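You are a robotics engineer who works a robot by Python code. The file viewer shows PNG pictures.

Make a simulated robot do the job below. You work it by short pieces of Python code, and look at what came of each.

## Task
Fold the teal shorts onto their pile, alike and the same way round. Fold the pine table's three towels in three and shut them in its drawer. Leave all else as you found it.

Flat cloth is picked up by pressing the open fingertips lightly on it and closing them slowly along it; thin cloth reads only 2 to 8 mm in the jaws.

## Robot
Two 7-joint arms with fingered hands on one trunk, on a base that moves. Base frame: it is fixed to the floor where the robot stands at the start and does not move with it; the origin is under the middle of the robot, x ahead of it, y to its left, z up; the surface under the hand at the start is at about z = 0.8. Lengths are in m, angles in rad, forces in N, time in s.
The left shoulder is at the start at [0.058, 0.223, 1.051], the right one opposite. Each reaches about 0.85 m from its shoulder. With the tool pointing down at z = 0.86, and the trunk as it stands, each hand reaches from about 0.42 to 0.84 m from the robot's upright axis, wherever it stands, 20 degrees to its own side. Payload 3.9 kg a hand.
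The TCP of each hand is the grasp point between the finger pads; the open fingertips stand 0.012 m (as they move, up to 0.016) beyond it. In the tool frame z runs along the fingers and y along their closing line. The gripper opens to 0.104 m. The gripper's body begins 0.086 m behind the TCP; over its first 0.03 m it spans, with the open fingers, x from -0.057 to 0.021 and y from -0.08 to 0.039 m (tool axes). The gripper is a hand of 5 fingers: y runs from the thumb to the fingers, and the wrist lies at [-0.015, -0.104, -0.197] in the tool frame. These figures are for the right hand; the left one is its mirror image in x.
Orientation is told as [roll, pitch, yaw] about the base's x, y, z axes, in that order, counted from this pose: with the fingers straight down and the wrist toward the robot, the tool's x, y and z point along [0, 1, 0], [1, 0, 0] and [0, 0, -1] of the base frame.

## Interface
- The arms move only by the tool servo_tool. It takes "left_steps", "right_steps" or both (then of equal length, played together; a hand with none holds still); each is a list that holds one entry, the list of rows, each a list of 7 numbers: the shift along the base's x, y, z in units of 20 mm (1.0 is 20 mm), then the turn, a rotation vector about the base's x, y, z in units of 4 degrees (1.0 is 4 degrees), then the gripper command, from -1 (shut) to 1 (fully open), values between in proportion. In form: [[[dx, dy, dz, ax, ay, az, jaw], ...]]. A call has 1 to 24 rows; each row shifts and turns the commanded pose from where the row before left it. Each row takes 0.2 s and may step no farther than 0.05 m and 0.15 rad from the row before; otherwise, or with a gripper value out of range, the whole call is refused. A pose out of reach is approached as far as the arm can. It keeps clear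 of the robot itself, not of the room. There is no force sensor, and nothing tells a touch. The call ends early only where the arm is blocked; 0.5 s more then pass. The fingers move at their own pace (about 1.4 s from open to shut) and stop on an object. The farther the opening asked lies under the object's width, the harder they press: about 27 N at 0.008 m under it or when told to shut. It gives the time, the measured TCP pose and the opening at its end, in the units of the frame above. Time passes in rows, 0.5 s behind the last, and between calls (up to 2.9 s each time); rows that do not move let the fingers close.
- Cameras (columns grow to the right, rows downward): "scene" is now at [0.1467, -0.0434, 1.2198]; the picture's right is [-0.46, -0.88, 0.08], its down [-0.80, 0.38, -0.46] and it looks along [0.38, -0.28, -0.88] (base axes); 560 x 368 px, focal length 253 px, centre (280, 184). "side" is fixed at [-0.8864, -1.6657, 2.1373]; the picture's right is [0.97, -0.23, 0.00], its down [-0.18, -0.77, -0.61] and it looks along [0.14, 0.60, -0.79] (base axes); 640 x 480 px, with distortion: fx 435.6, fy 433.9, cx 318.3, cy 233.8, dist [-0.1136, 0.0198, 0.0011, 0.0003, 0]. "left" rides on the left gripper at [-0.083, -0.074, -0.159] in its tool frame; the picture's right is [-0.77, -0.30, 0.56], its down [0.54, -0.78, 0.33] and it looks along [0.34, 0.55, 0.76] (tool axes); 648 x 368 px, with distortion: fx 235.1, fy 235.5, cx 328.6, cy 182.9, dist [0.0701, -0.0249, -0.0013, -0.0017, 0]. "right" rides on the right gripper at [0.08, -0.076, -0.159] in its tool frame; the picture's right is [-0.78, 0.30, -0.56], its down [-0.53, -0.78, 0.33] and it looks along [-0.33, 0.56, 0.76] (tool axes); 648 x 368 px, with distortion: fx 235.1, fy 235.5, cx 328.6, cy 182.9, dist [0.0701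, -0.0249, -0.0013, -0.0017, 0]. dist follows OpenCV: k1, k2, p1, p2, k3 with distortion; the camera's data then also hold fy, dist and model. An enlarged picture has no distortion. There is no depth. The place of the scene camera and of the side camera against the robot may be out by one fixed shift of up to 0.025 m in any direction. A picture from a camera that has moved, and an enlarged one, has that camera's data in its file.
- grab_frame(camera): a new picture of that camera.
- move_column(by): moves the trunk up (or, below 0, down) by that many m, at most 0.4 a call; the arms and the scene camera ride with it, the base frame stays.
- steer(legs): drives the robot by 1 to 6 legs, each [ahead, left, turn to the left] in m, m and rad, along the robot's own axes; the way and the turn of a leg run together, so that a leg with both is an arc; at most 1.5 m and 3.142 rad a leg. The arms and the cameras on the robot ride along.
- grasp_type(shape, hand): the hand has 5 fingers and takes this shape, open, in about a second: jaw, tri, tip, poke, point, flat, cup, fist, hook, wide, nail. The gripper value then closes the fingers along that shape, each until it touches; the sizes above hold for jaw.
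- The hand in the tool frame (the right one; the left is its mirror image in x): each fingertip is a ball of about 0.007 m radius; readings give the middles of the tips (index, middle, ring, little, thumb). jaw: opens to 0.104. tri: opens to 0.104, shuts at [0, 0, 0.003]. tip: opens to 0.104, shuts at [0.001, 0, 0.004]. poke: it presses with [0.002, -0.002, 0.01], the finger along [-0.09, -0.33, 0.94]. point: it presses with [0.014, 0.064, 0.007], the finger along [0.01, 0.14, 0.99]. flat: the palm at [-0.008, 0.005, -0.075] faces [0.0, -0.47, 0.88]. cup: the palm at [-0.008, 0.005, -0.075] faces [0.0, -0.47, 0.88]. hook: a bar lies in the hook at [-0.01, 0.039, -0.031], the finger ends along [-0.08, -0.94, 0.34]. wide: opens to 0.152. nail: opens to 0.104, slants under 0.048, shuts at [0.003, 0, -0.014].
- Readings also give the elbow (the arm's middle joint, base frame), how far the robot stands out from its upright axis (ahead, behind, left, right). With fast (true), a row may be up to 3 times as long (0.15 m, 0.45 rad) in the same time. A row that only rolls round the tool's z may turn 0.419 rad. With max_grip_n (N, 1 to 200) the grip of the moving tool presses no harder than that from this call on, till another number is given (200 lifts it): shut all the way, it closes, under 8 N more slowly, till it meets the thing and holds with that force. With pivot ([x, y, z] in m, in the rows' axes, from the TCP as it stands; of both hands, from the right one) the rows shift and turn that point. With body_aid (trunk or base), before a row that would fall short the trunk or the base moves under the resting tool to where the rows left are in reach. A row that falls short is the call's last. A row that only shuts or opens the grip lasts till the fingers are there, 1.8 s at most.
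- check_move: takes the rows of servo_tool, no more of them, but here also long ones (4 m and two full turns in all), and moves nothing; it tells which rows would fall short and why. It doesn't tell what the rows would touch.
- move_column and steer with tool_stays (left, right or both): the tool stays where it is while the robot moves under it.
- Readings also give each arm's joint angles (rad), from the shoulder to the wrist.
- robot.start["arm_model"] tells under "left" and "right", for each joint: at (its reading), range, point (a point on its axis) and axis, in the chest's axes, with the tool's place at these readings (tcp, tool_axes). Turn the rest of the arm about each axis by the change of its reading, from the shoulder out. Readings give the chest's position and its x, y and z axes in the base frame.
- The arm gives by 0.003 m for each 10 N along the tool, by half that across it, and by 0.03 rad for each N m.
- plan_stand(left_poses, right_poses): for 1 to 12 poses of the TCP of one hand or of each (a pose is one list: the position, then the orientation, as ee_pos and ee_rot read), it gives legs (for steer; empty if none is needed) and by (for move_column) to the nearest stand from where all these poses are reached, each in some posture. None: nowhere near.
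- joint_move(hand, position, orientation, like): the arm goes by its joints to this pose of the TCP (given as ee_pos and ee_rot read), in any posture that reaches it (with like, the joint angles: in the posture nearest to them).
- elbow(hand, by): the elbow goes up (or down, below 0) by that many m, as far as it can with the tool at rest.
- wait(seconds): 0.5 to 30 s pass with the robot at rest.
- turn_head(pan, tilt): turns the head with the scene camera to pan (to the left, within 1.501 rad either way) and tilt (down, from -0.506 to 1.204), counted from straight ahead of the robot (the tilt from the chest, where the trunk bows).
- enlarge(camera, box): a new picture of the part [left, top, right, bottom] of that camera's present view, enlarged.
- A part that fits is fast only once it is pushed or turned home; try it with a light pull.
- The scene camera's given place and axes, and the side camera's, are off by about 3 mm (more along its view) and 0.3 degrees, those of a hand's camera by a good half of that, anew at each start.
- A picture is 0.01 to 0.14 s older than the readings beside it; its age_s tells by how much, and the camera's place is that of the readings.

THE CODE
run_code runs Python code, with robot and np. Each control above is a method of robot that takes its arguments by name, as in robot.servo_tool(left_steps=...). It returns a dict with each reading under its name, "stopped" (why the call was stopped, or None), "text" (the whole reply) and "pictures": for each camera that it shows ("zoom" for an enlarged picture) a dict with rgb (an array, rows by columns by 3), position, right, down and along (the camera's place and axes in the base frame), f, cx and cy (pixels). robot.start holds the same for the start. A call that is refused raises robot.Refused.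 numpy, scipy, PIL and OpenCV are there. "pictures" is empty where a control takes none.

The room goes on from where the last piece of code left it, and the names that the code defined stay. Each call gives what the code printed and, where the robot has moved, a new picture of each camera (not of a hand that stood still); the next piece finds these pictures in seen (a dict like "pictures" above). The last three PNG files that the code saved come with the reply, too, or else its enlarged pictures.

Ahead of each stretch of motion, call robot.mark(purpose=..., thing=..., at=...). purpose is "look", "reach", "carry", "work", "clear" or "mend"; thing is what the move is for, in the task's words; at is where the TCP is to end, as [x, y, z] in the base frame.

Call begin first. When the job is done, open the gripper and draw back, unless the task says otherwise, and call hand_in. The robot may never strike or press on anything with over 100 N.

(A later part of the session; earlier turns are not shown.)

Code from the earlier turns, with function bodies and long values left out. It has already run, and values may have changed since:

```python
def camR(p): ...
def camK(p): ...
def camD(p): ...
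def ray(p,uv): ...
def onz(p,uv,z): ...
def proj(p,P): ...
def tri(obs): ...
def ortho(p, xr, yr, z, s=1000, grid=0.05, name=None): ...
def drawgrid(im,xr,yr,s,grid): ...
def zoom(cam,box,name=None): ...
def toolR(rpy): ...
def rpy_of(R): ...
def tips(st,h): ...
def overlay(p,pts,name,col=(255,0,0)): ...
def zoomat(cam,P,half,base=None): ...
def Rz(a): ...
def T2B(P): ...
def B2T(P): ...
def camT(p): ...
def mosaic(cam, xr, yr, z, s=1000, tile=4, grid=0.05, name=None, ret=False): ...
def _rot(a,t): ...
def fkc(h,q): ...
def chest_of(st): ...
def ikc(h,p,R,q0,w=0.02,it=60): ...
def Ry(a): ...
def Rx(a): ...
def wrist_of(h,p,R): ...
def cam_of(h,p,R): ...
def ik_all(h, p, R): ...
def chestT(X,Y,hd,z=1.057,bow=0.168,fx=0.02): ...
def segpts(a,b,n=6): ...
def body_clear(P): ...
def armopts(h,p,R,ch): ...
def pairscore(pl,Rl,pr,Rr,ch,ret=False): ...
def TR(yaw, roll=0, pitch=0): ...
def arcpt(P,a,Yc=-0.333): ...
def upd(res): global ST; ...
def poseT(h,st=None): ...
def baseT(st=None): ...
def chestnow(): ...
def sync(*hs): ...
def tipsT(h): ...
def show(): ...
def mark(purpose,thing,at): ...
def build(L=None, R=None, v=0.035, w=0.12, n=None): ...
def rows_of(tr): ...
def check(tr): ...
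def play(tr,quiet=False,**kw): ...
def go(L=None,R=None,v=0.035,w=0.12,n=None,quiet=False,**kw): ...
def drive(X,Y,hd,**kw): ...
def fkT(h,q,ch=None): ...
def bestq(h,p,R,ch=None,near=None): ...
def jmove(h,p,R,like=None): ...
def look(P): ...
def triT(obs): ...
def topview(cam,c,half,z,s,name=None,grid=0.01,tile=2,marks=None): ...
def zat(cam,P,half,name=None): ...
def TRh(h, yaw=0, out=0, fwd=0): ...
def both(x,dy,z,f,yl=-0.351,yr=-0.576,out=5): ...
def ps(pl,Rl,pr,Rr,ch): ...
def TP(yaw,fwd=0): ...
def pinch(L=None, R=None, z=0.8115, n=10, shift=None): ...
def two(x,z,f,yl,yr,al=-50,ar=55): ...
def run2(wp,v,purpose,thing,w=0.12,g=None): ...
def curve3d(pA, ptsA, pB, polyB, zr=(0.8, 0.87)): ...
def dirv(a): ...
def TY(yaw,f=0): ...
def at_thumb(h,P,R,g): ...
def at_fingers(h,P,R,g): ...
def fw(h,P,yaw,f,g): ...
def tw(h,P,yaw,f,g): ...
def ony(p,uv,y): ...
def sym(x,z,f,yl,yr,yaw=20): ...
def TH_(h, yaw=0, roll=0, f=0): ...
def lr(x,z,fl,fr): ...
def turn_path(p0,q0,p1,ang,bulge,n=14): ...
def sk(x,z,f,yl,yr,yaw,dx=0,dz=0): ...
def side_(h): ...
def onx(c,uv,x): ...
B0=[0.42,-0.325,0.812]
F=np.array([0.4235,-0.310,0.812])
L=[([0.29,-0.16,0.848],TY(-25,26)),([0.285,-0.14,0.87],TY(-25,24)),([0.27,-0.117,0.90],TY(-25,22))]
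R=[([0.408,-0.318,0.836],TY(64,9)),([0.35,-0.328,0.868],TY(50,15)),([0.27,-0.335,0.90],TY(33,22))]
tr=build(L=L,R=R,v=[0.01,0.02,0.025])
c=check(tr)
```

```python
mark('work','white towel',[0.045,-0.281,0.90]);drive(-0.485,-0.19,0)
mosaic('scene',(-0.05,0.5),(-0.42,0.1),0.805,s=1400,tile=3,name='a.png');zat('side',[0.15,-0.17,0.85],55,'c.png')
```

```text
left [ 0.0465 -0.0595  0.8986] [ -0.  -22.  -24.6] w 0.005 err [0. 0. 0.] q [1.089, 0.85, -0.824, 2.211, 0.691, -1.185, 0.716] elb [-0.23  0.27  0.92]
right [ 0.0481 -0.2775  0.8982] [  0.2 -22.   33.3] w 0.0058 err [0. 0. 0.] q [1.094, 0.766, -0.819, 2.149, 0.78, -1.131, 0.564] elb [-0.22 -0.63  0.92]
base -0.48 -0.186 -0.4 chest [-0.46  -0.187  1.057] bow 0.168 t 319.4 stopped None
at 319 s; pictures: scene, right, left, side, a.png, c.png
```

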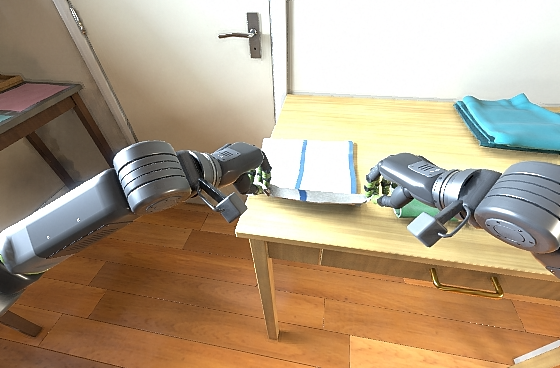

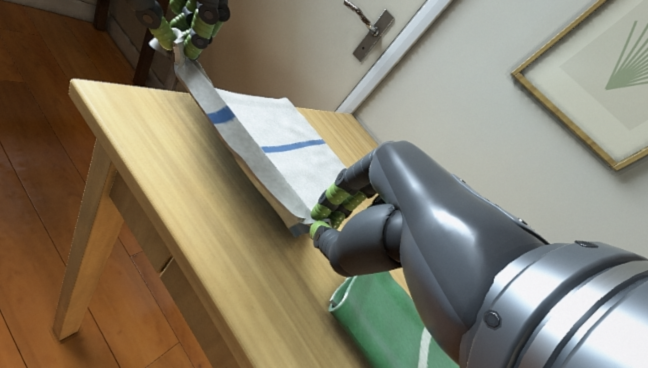

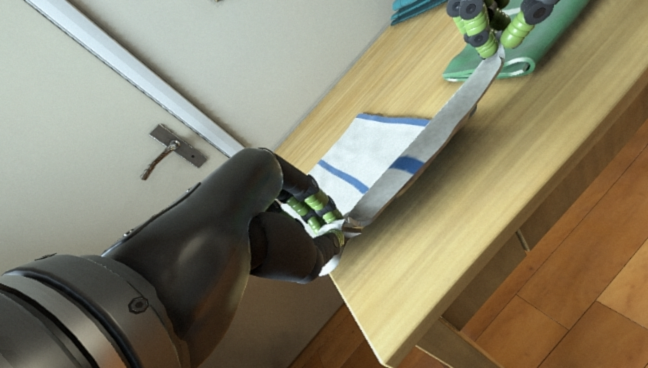

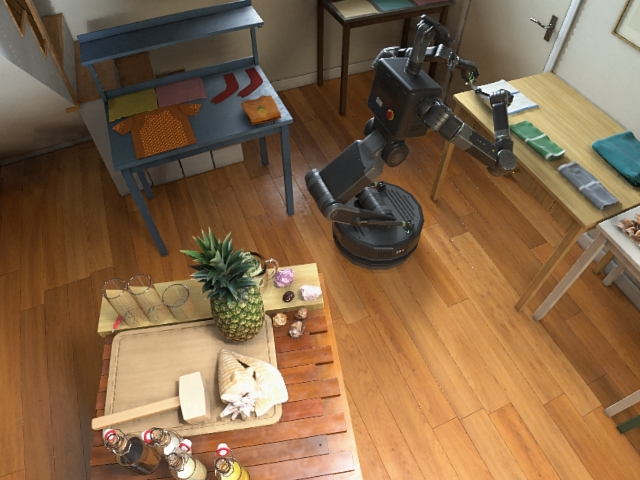

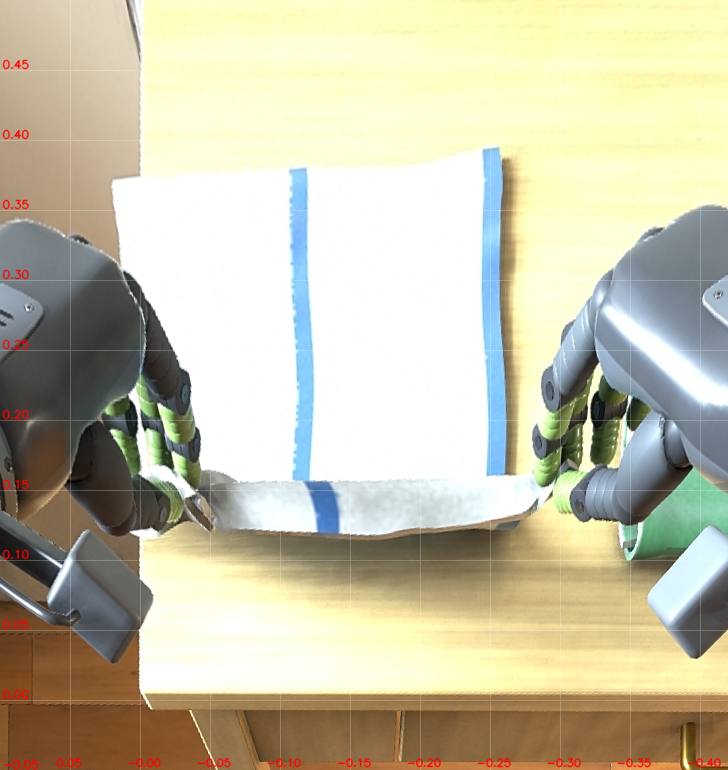

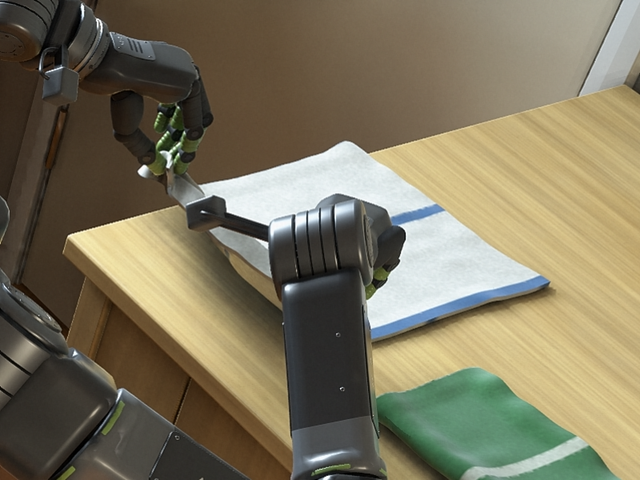

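```python
PL=poseT('left')[0]
a=zat('right',PL+[0,0,-0.015],75,'a.png');b=zat('left',PL+[0,0,-0.01],80,'b.png');c_=zat('scene',PL+[0,-0.01,-0.01],45,'c.png')
```

```text
at 319 s; pictures: a.png, b.png, c.png
```

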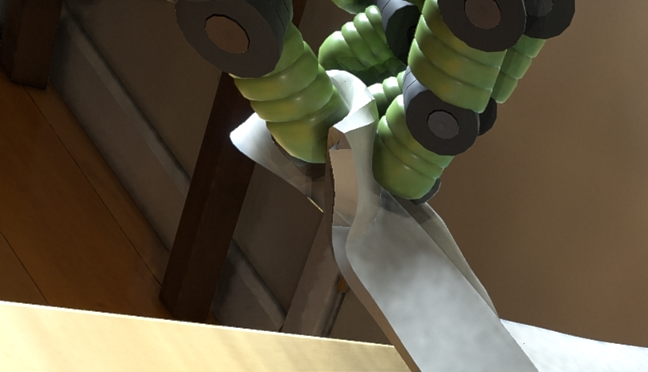

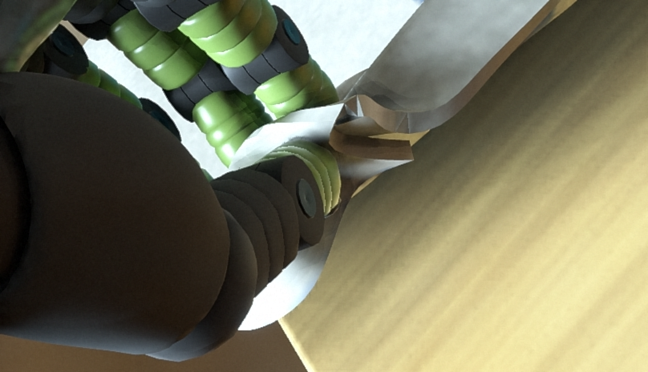

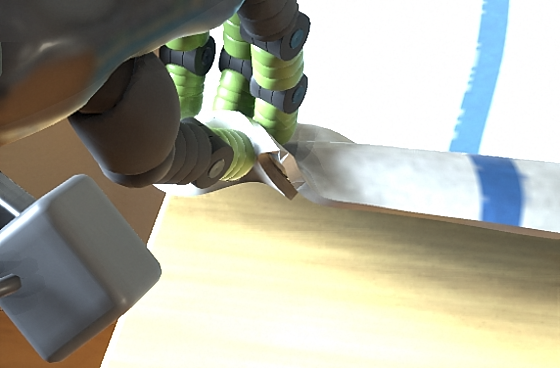

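```python
L=[([0.012,-0.064,0.862],TY(-27,30)),([-0.012,-0.068,0.830],TY(-30,36),0.0),([-0.018,-0.066,0.832],TY(-28,38),0.04),([-0.028,-0.062,0.826],TY(-22,44),0.07),tw('left',[-0.056,-0.054,0.772],-18,52,0.075)]
R=[([0.005,-0.286,0.865],TY(30,30)),([-0.024,-0.293,0.828],TY(27,42)),([-0.024,-0.293,0.826],TY(26,44)),([-0.024,-0.293,0.824],TY(25,46)),([-0.024,-0.293,0.822],TY(25,48))]
tr=build(L=L,R=R,v=[0.02,0.015,0.01,0.012,0.015]);c=check(tr)
if 'fall short' not in c['text']:
    mark('work','white towel',L[1][0]);play(tr)
    mosaic('scene',(-0.1,0.4),(-0.40,0.1),0.805,s=1500,tile=3,name='a.png');b=zat('right',[-0.02,-0.06,0.80],75,'b.png');c_=zat('left',[-0.02,-0.06,0.80],110,'c.png')
```

```text
check: every row is in reach
left fingertips at the last pose, as now bent (base frame): [[0.243, 0.024, 0.815], [0.245, 0.04, 0.814], [0.241, 0.057, 0.811], [0.234, 0.073, 0.82], [0.232, 0.031, 0.804]]
right fingertips at the last pose, as now bent (base frame): [[0.29, -0.185, 0.829], [0.298, -0.198, 0.827], [0.301, -0.215, 0.826], [0.304, -0.232, 0.835], [0.282, -0.196, 0.821]]
left [-0.0321 -0.0624  0.8094] [  0.3 -52.1 -18.2] w 0.076 err [-0.0002 -0.0006  0.0008] q [0.073, 0.738, -0.588, 2.367, -0.695, -0.628, 1.175] elb [-0.43  0.25  0.8 ]
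right [-0.0245 -0.2931  0.8224] [ -0.4 -48.2  25.3] w 0.0058 err [-0.0005 -0.0001  0.0004] q [0.225, 0.792, -0.621, 2.379, -0.351, -0.628, 0.984] elb [-0.39 -0.64  0.82]
base -0.48 -0.186 -0.4 chest [-0.463 -0.187  1.058] bow 0.165 t 323.0 stopped None
at 323 s; pictures: scene, right, left, side, a.png, b.png, c.png
```

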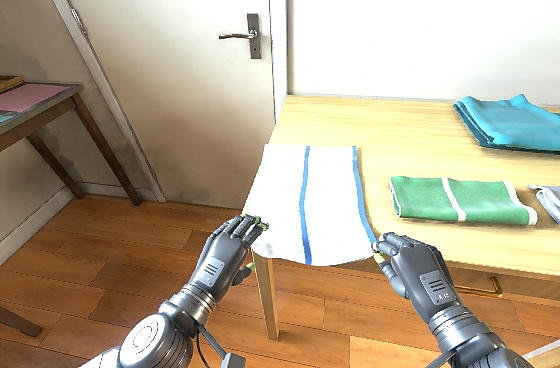

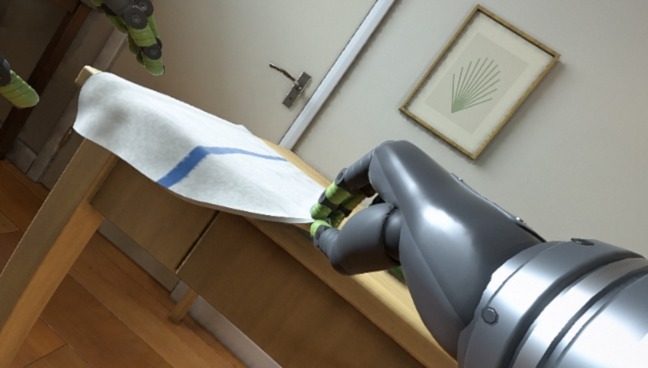

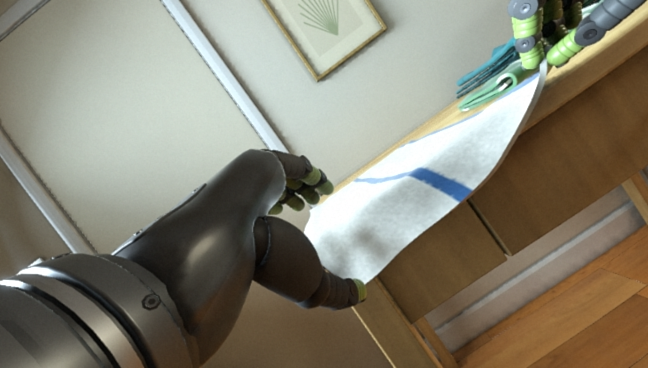

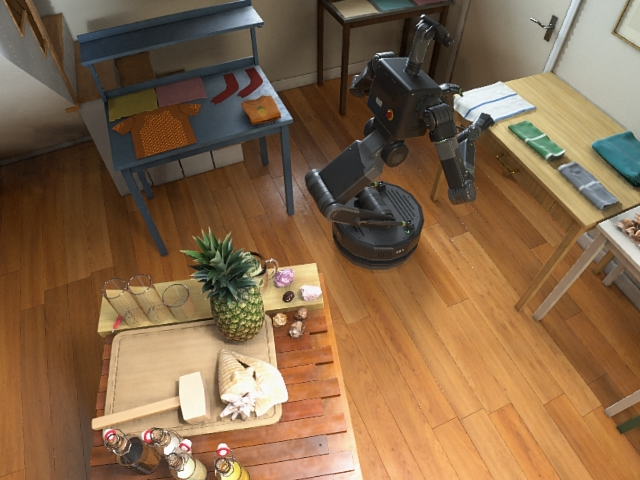

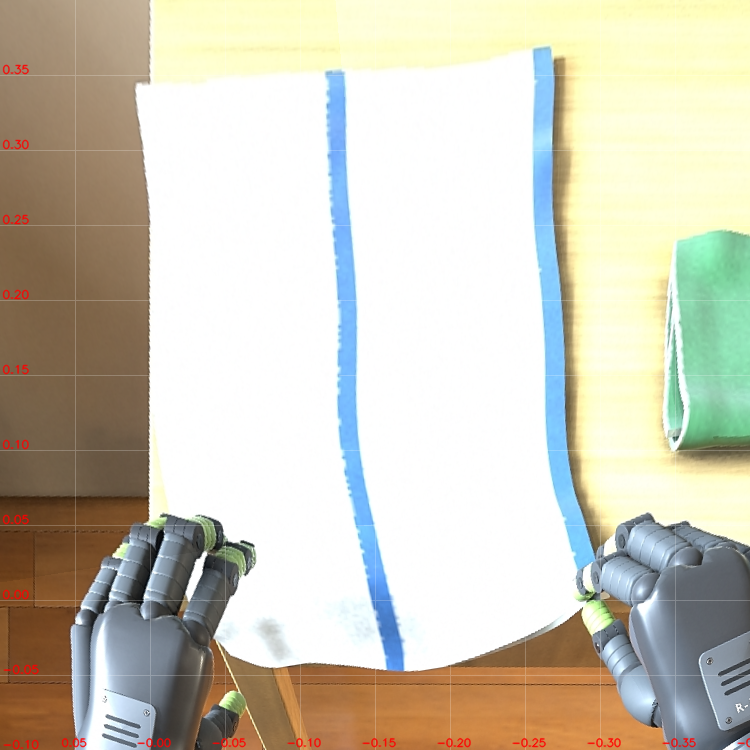

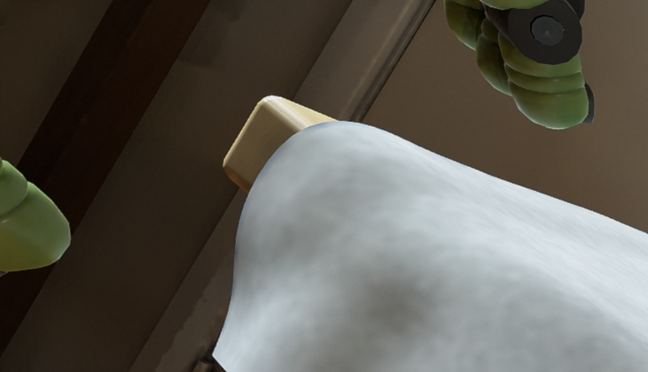

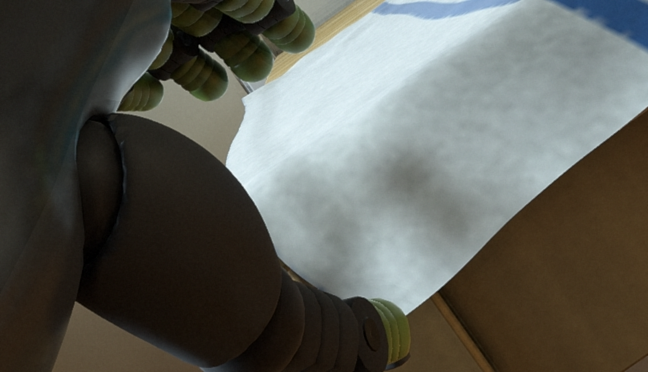

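```python
b=zat('right',[-0.012,-0.05,0.765],70,'b.png');s_=zoom('scene',[230,220,330,286],'a.png');c_=zat('side',[-0.012,-0.06,0.77],25,'c.png')
```

```text
at 323 s; pictures: b.png, a.png, c.png
```

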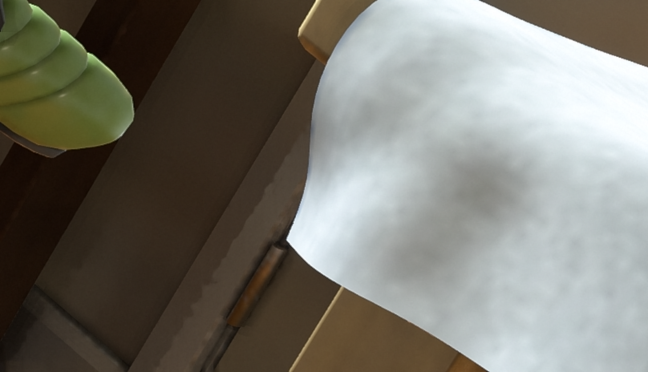

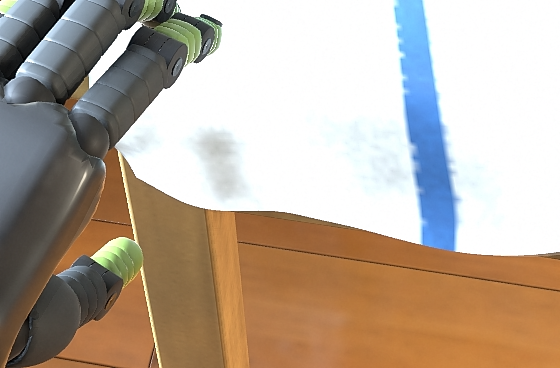

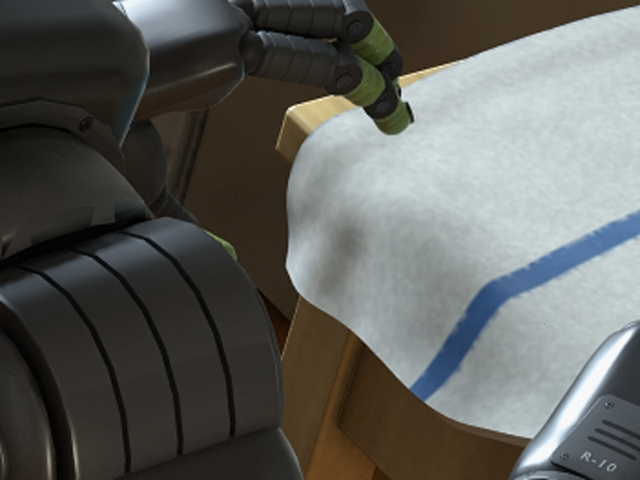

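```python
print(triT([(b,(288,239)),(s_,(136,178))]));print(triT([(b,(288,239)),(c_,(287,266))]));print(triT([(b,(288,239)),(c_,(287,266)),(s_,(136,178))]))
curve3d(b,[(288,239),(310,266),(345,288),(420,326),(485,370)],s_,[(118,149),(136,178),(165,195),(205,209),(260,211),(320,220),(420,245)],zr=(0.72,0.80))
print([onx(camT(b),uv,-0.004).round(4) for uv in [(299,37),(325,66)]])
print('leg',[onx(camT(b),uv,0.02).round(4) for uv in [(342,287),(290,370)]])
```

```text
(array([-0.0032, -0.0383,  0.7467]), [array([4.9, 0.5]), array([-1.2,  1.5])])
(array([-0.0111, -0.046 ,  0.7505]), [array([-3.5, -0.7]), array([1.2, 0.2])])
(array([-0.0035, -0.0382,  0.7455]), [array([0.3, 5.1]), array([ 2.8, -4. ]), array([-1.1,  3.8])])
(288, 239) [-0.0035 -0.0375  0.7463] 3.8
(310, 266) [ 0.008  -0.0318  0.7377] 0.3
(345, 288) [-0.0142 -0.0672  0.7526] 0.4
(420, 326) [-0.0163 -0.0879  0.7577] 0.6
(485, 370) [-0.0165 -0.105   0.7594] 0.1
[array([-0.004 , -0.0153,  0.7829]), array([-0.004 , -0.0242,  0.7815])]
leg [array([ 0.02  , -0.0278,  0.7315]), array([ 0.02  , -0.0277,  0.7071])]
at 323 s; pictures: none, as the robot has not moved
```

```python
y=-0.057
L=[tw('left',P,-18,f,g) for P,f,g in [([-0.042,y,0.739],57,0.092),([-0.014,y,0.731],58,0.098),([0.001,y,0.739],58,0.094),([-0.004,y,0.750],58,0.082),([-0.018,y,0.758],57,0.07),([-0.034,y+0.002,0.773],56,0.052),([-0.042,y+0.003,0.791],56,0.027),([-0.043,y+0.003,0.806],56,0.0)]]
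tr=build(L=L,v=[0.02,0.015,0.009,0.008,0.008,0.009,0.008,0.006]);c=check(tr)
if 'fall short' not in c['text']:
    mark('reach','white towel',L[-1][0]);play(tr)
    zat('right',poseT('left')[0],60,'a.png');zat('left',poseT('left')[0],80,'b.png');zoom('scene',[210,170,420,308],'c.png')
```

```text
check: every row is in reach
left fingertips at the last pose, as now bent (base frame): [[0.25, 0.026, 0.848], [0.253, 0.043, 0.848], [0.253, 0.06, 0.85], [0.243, 0.076, 0.859], [0.201, 0.039, 0.774]]
left [-0.0418 -0.0556  0.814 ] [  0.5 -56.1 -18.5] w 0.0213 err [-0.0006 -0.001   0.0008] q [-0.049, 0.698, -0.494, 2.365, -0.852, -0.513, 1.262] elb [-0.46  0.24  0.8 ]
right [-0.0247 -0.2931  0.8225] [ -0.4 -48.2  25.3] w 0.0058 err [-0.0007 -0.0001  0.0005] q [0.225, 0.792, -0.621, 2.379, -0.351, -0.628, 0.984] elb [-0.39 -0.64  0.82]
base -0.48 -0.186 -0.4 chest [-0.463 -0.187  1.058] bow 0.165 t 326.8 stopped None
at 328 s; pictures: scene, left, side, a.png, b.png, c.png
```

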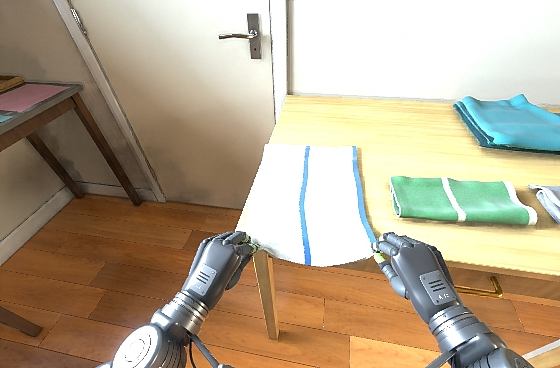

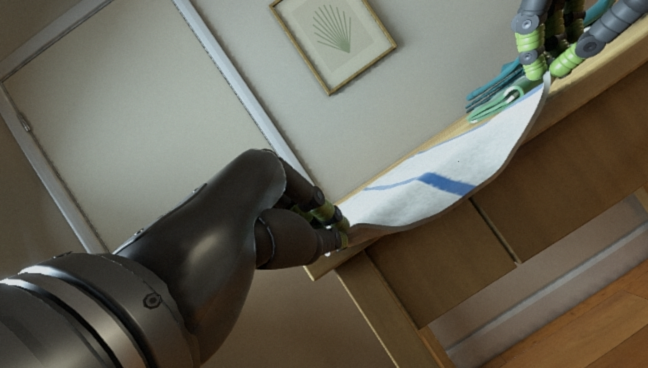

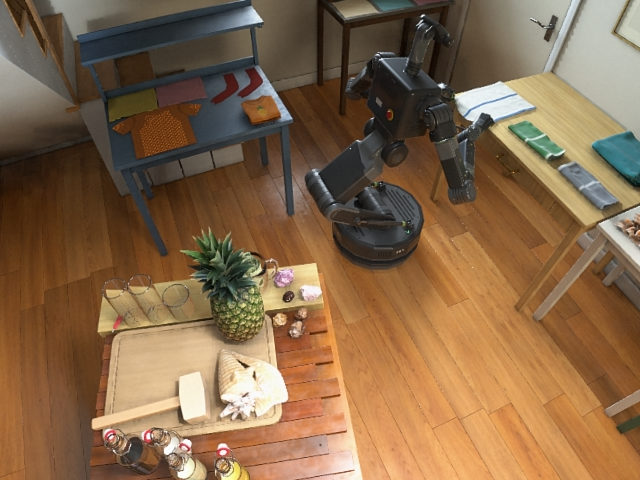

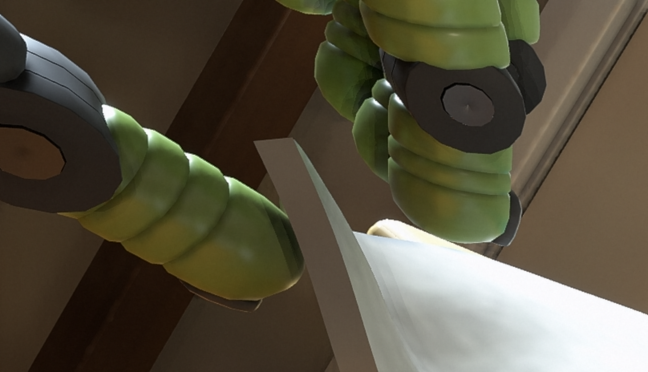

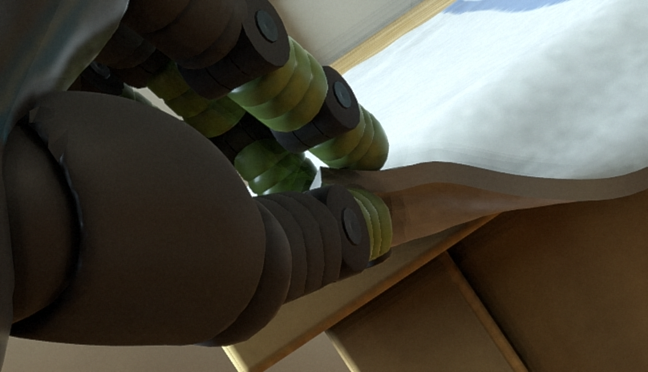

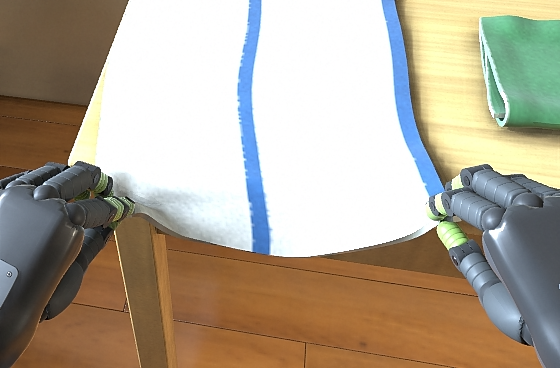

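```python
upd(robot.wait(seconds=0.5));show();print(tipsT('left'));zat('right',poseT('left')[0],60,'a.png');zat('left',poseT('left')[0],60,'b.png');zat('left',poseT('right')[0],60,'c.png')
```

```text
left [-0.0417 -0.0556  0.814 ] [  0.5 -56.1 -18.5] w 0.0 err [-0.0005 -0.001   0.0008] q [-0.049, 0.698, -0.494, 2.365, -0.852, -0.513, 1.262] elb [-0.46  0.24  0.8 ]
right [-0.0247 -0.2931  0.8225] [ -0.4 -48.2  25.3] w 0.0058 err [-0.0007 -0.0001  0.0005] q [0.225, 0.792, -0.621, 2.379, -0.351, -0.628, 0.984] elb [-0.39 -0.64  0.82]
base -0.48 -0.186 -0.4 chest [-0.463 -0.187  1.058] bow 0.165 t 328.8 stopped None
[[-0.038  -0.0641  0.814 ]
 [-0.0331 -0.0483  0.8142]
 [-0.0328 -0.0291  0.8138]
 [-0.0371 -0.0119  0.8226]
 [-0.0418 -0.0554  0.8072]]
at 329 s; pictures: scene, side, a.png, b.png, c.png
```

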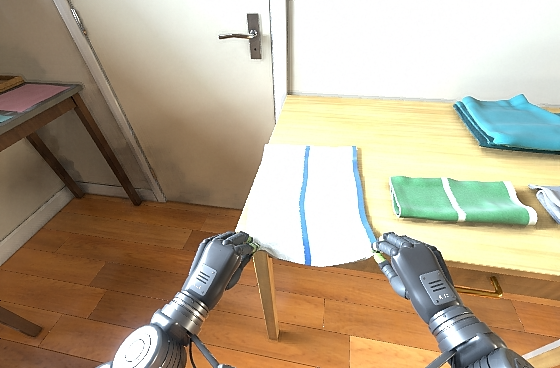

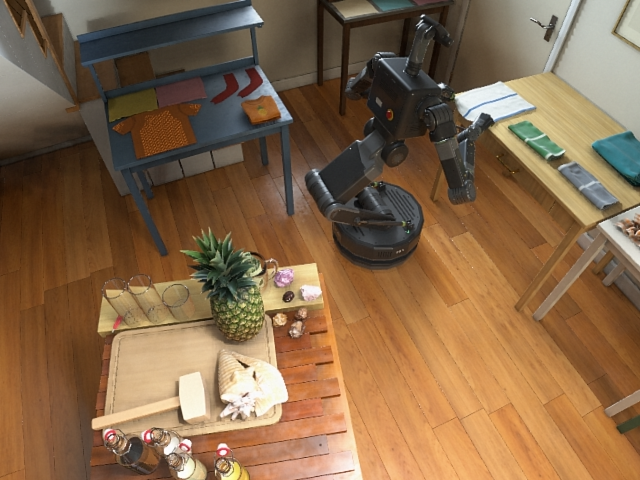

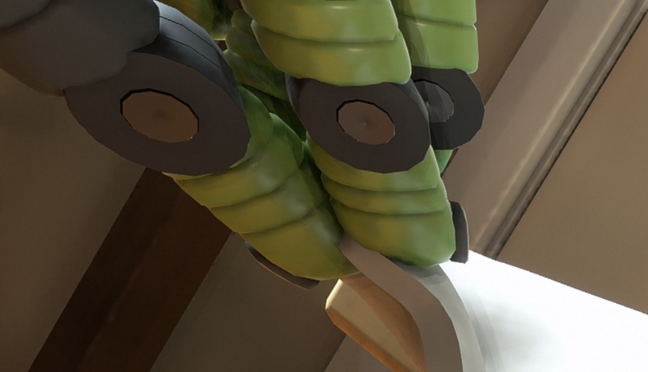

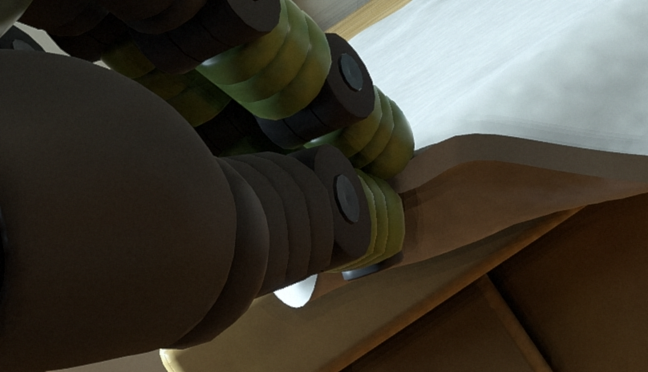

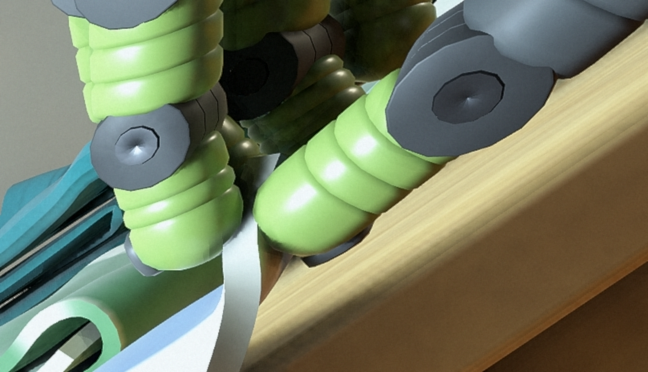

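```python
yl,yr=-0.058,-0.294
L=[([-0.034,-0.056,0.835],TY(-19,53)),([-0.005,-0.057,0.90],TY(-20,44)),([0.01,yl,1.0],TY(-22,36)),([-0.01,yl,1.12],TY(-24,34)),([-0.055,yl,1.225],TY(-25,36))]
R=[([-0.02,-0.293,0.84],TY(26,47)),([-0.003,-0.293,0.90],TY(27,42)),([0.01,yr,1.0],TY(28,36)),([-0.01,yr,1.12],TY(29,34)),([-0.055,yr,1.225],TY(30,36))]
tr=build(L=L,R=R,v=[0.01,0.02,0.03,0.03,0.025]);c=check(tr)
if 'fall short' not in c['text']:
    t1={h:(p[:7],r[:7],g[:7]) for h,(p,r,g) in tr.items()};t2={h:(p[6:],r[6:],g[6:]) for h,(p,r,g) in tr.items()}
    mark('work','white towel',R[-1][0]);play(tr)
    a=zoom('scene',[220,170,440,314],'a.png');b=zat('side',[-0.04,-0.18,0.95],80,'b.png')
```

```text
check: every row is in reach
left fingertips at the last pose, as now bent (base frame): [[0.215, 0.022, 1.224], [0.219, 0.038, 1.223], [0.218, 0.057, 1.226], [0.217, 0.073, 1.236], [0.208, 0.031, 1.219]]
right fingertips at the last pose, as now bent (base frame): [[0.26, -0.19, 1.23], [0.27, -0.202, 1.228], [0.273, -0.22, 1.228], [0.279, -0.235, 1.239], [0.252, -0.203, 1.224]]
left [-0.0546 -0.0582  1.2257] [  0.  -36.  -25.2] w 0.0 err [ 0.0004 -0.0002  0.0007] q [1.862, 0.681, -0.508, 2.157, 1.206, -1.735, 0.806] elb [-0.17  0.23  1.1 ]
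right [-0.0541 -0.2929  1.2257] [ -0.2 -35.9  30.3] w 0.0058 err [0.0009 0.0011 0.0007] q [1.855, 0.651, -0.524, 2.135, 1.23, -1.67, 0.775] elb [-0.16 -0.6   1.1 ]
base -0.48 -0.186 -0.4 chest [-0.461 -0.187  1.058] bow 0.167 t 332.8 stopped None
at 334 s; pictures: scene, right, left, side, a.png, b.png
```

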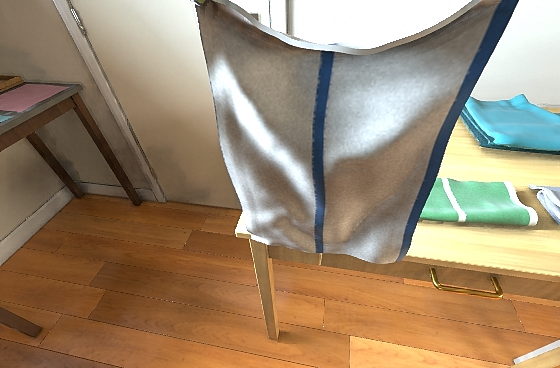

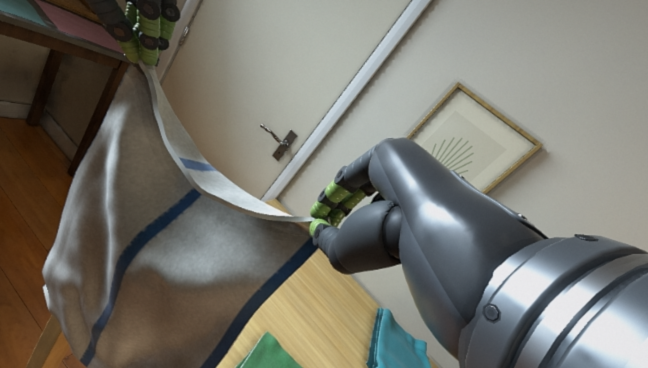

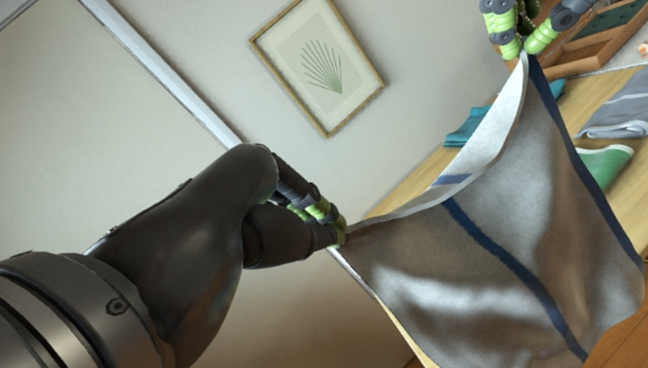

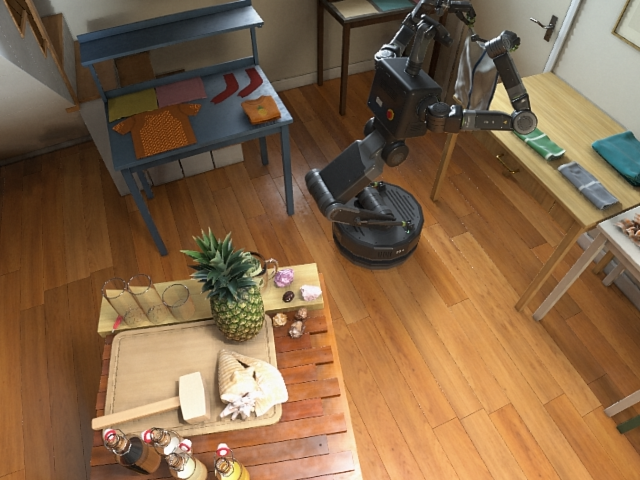

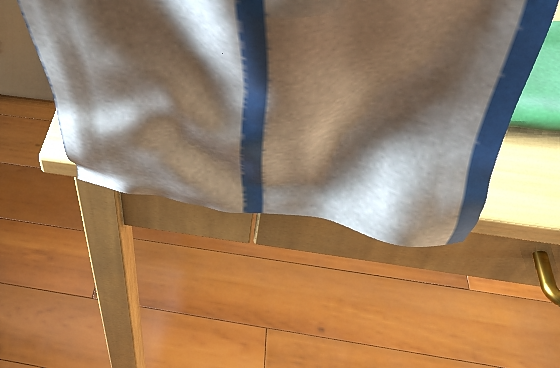

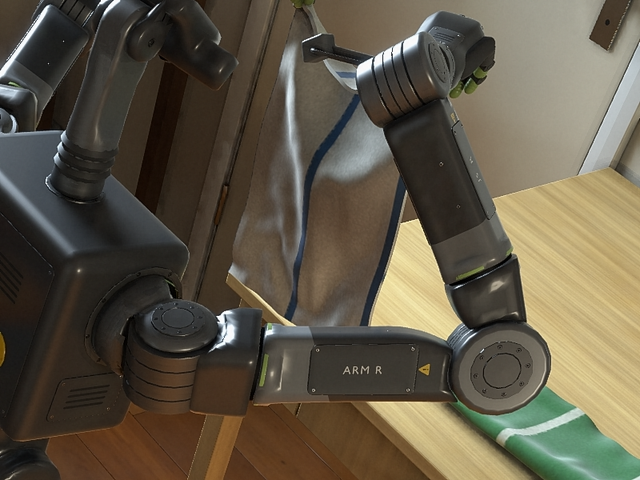

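```python
pl=robot.grab_frame(camera='left')['pictures']['left'];pr=robot.grab_frame(camera='right')['pictures']['right']
za=zoom('left',[380,120,540,220],'a.png');zb=zoom('right',[130,130,290,230],'b.png')
print('bottom left',triT([(a,(78,176)),(b,(230,273))]));print('bottom stripe',triT([(a,(253,212)),(b,(287,319))]))
print([onz(camT(a),(465,241),z).round(3) for z in (0.82,0.835)])
```

```text
bottom left (array([-0.0274, -0.0441,  0.83  ]), [array([-3.2,  5.1]), array([ 3.4, -1. ])])
bottom stripe (array([-0.0416, -0.1819,  0.8462]), [array([ 0.7, -1.6]), array([-0.9,  0.5])])
[array([-0.026, -0.334,  0.82 ]), array([-0.035, -0.328,  0.835])]
at 336 s; pictures: a.png, b.png
```

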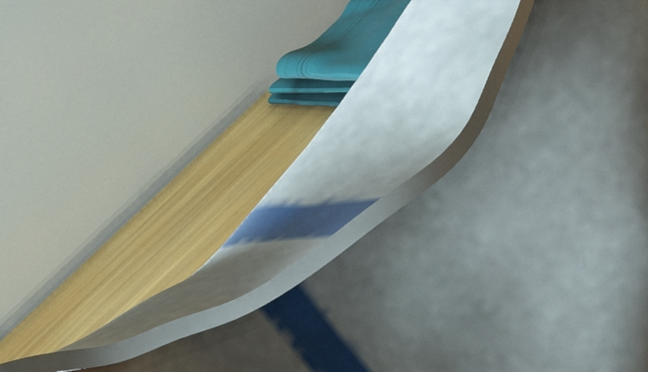

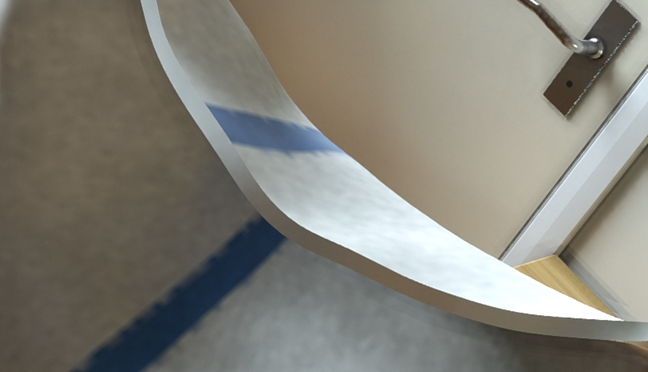

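```python
p1=triT([(za,(329,237)),(zb,(205,103))]);p2=triT([(za,(378,199)),(zb,(232,143))]);print(p1,p2)
def pinchpt(h):
    t=tipsT(h);return (t[4]*2+t[0]+t[1])/4
A,B=pinchpt('left'),pinchpt('right');print(A,B,np.linalg.norm(A-B),np.linalg.norm(A-p1[0])+np.linalg.norm(p1[0]-p2[0])+np.linalg.norm(p2[0]-B))
```

```text
(array([-0.0702, -0.1617,  1.1865]), [array([3.7, 2.7]), array([ 3.6, -2.5])]) (array([-0.0719, -0.175 ,  1.186 ]), [array([4.2, 3. ]), array([ 4.1, -2.9])])
[-0.0522 -0.0583  1.2217] [-0.0487 -0.2918  1.227 ] 0.2336077338184729 0.2500557259493878
at 336 s; pictures: none, as the robot has not moved
```

```python
def sk2(x,z,f,yl,yr,al,ar,dx=0,dz=0): return ([x+dx,yl,z+dz],TY(al,f)),([x-dx,yr,z-dz],TY(ar,f))
yl,yr=-0.046,-0.299
wp=[sk2(-0.055,1.16,31,yl,yr,-25,30,0,0.002),sk2(-0.01,1.146,27,yl,yr,-25,29,0,0.002),sk2(0.07,1.137,21,yl,yr,-24,28,0,0.002),sk2(0.195,1.035,17,yl,yr,-22,26),sk2(0.283,0.92,16,yl,yr,-20,25)]
run2(wp,[0.02,0.022,0.025,0.025,0.02],'work','white towel')
mosaic('scene',(-0.1,0.4),(-0.42,0.08),0.803,s=1500,tile=3,name='b.png');zat('side',[0.1,-0.17,0.85],65,'c.png');zoom('scene',[230,90,420,215],'a.png')
```

```text
check: every row is in reach
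left fingertips at the last pose, as now bent (base frame): [[0.545, 0.094, 0.917], [0.549, 0.111, 0.916], [0.546, 0.129, 0.92], [0.547, 0.144, 0.933], [0.538, 0.102, 0.915]]
right fingertips at the last pose, as now bent (base frame): [[0.595, -0.135, 0.92], [0.602, -0.149, 0.919], [0.606, -0.166, 0.922], [0.613, -0.179, 0.934], [0.585, -0.148, 0.92]]
left [ 0.283  -0.0455  0.9203] [ -0.1 -16.  -20. ] w 0.0 err [0.     0.0005 0.0003] q [1.466, 0.372, -0.853, 1.066, 0.885, -1.03, 0.154] elb [-0.12  0.14  0.98]
right [ 0.2828 -0.2977  0.9207] [  0.1 -16.2  25.1] w 0.0057 err [-0.0002  0.0013  0.0007] q [1.482, 0.323, -0.862, 1.019, 0.946, -1.009, 0.066] elb [-0.11 -0.5   0.98]
base -0.48 -0.186 -0.4 chest [-0.459 -0.187  1.058] bow 0.169 t 341.8 stopped None
at 342 s; pictures: scene, right, left, side, b.png, c.png, a.png
```

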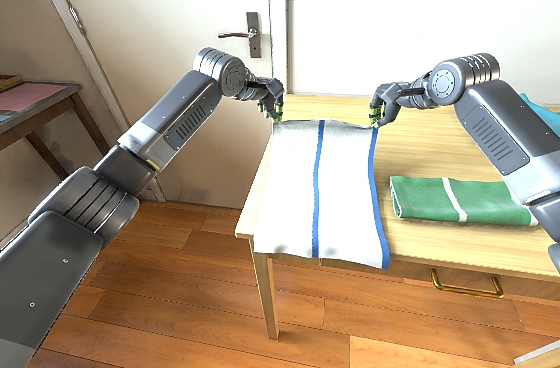

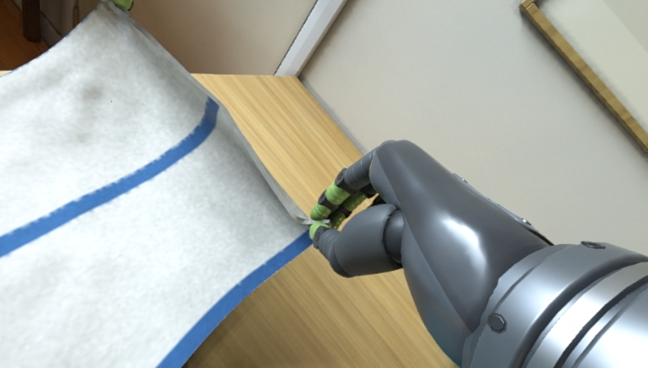

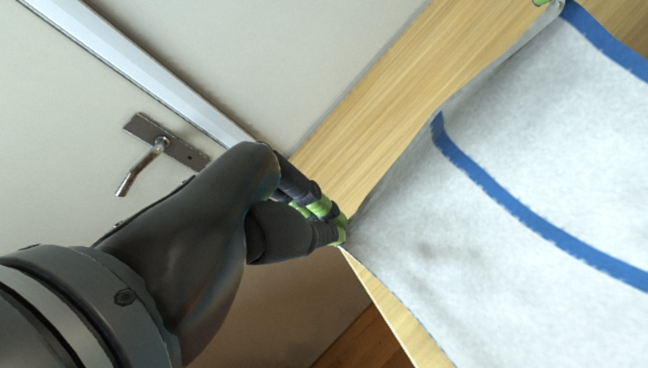

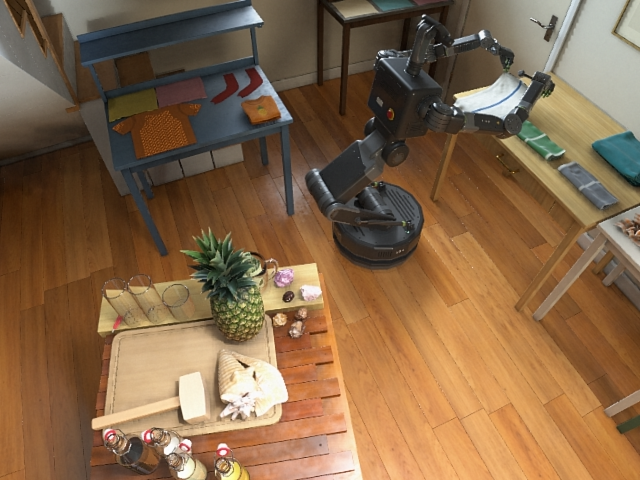

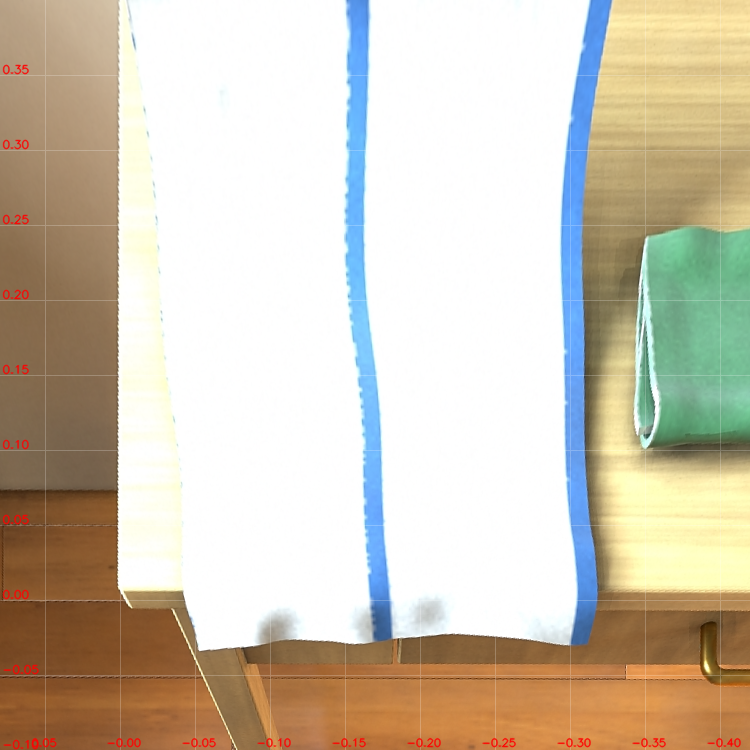

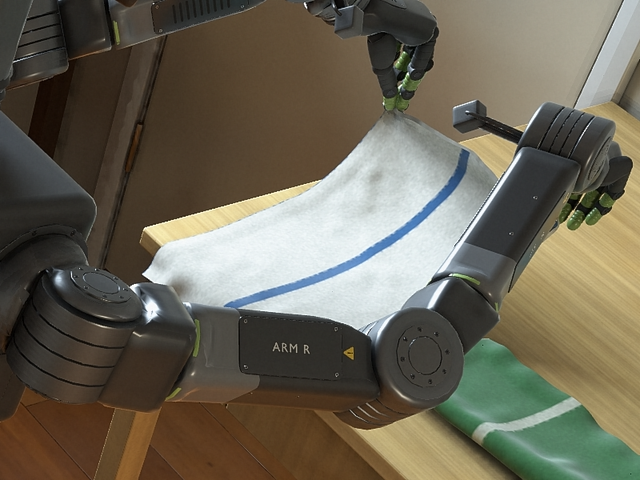

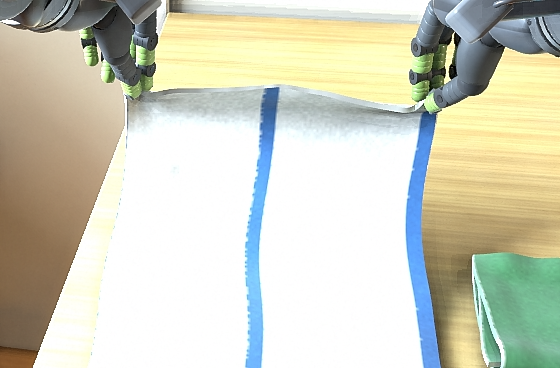

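```python
yl,yr=-0.048,-0.300
wp=[sk2(0.25,0.906,20,-0.047,-0.299,-20,25),sk2(0.195,0.886,28,yl,yr,-20,25),sk2(0.152,0.859,35,yl,yr,-20,25),sk2(0.124,0.833,40,yl,yr,-20,25)]
run2(wp,[0.016,0.02,0.018,0.012],'work','white towel')
mosaic('scene',(-0.1,0.3),(-0.40,0.05),0.81,s=1800,tile=3,name='b.png');zat('side',[0.1,-0.17,0.82],55,'c.png')
```

```text
check: every row is in reach
left fingertips at the last pose, as now bent (base frame): [[0.39, 0.064, 0.832], [0.394, 0.08, 0.831], [0.39, 0.099, 0.833], [0.387, 0.115, 0.844], [0.384, 0.072, 0.827]]
right fingertips at the last pose, as now bent (base frame): [[0.437, -0.166, 0.838], [0.446, -0.178, 0.837], [0.449, -0.195, 0.837], [0.452, -0.211, 0.847], [0.428, -0.177, 0.832]]
left [ 0.1231 -0.0479  0.8338] [  0.1 -39.9 -20.1] w 0.0 err [-0.0009  0.0001  0.0008] q [0.707, 0.71, -0.684, 1.981, 0.168, -0.709, 0.73] elb [-0.28  0.24  0.84]
right [ 0.1233 -0.2996  0.8335] [  0.  -39.8  25.2] w 0.0057 err [-0.0007  0.0004  0.0005] q [0.74, 0.681, -0.712, 1.948, 0.262, -0.66, 0.634] elb [-0.27 -0.61  0.84]
base -0.48 -0.186 -0.4 chest [-0.461 -0.187  1.058] bow 0.166 t 344.9 stopped None
at 345 s; pictures: scene, right, left, side, b.png, c.png
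```

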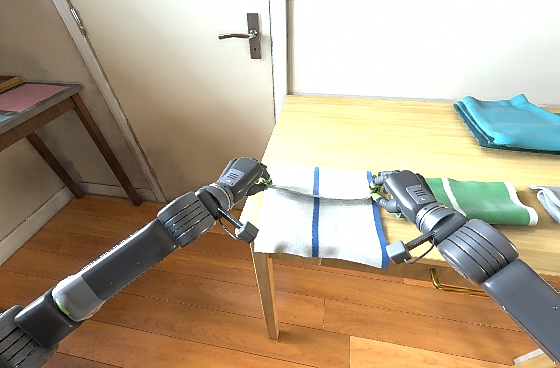

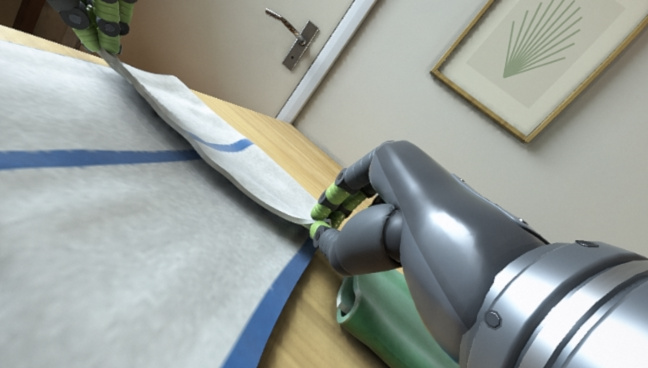

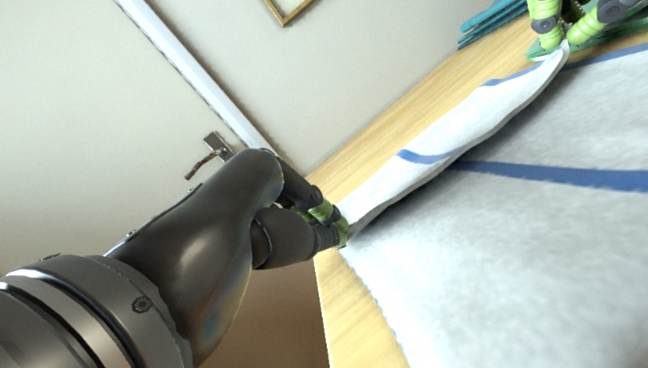

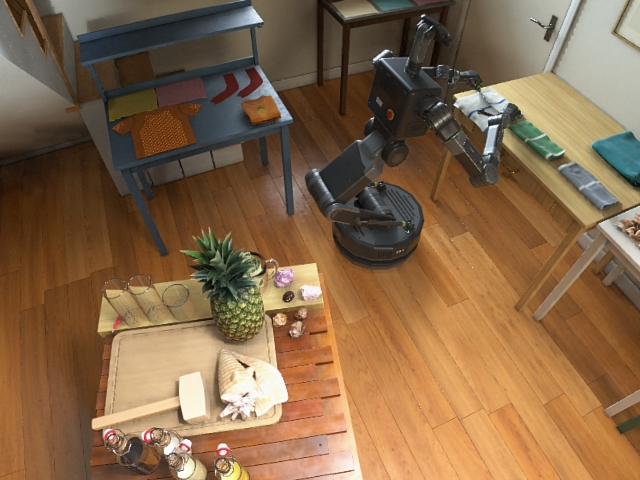

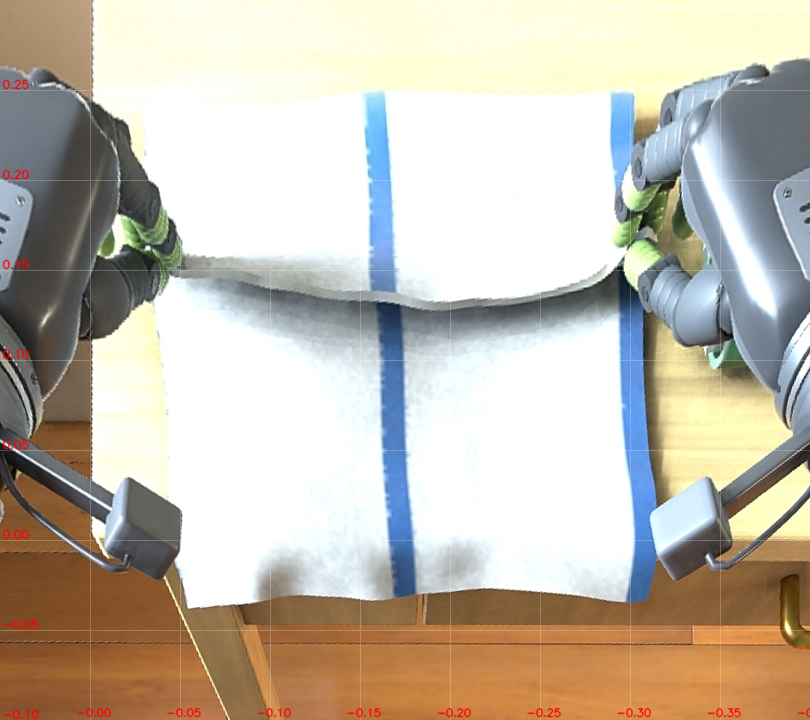

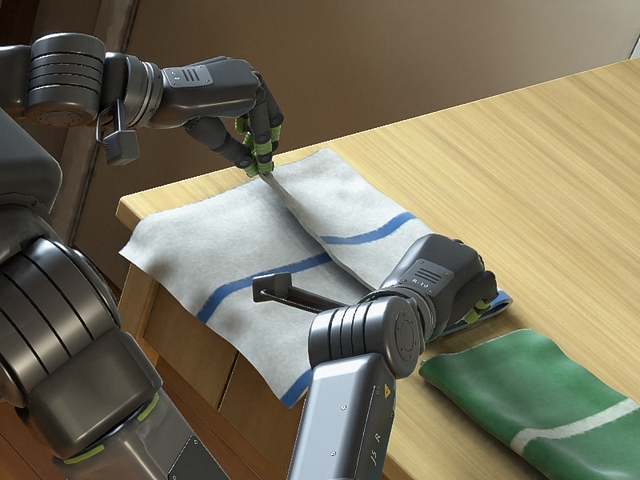

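```python
a=zoom('scene',[240,200,405,308],'a.png');b=zat('side',[0.1,-0.17,0.82],55,'b.png')
```

```text
at 345 s; pictures: a.png, b.png
```

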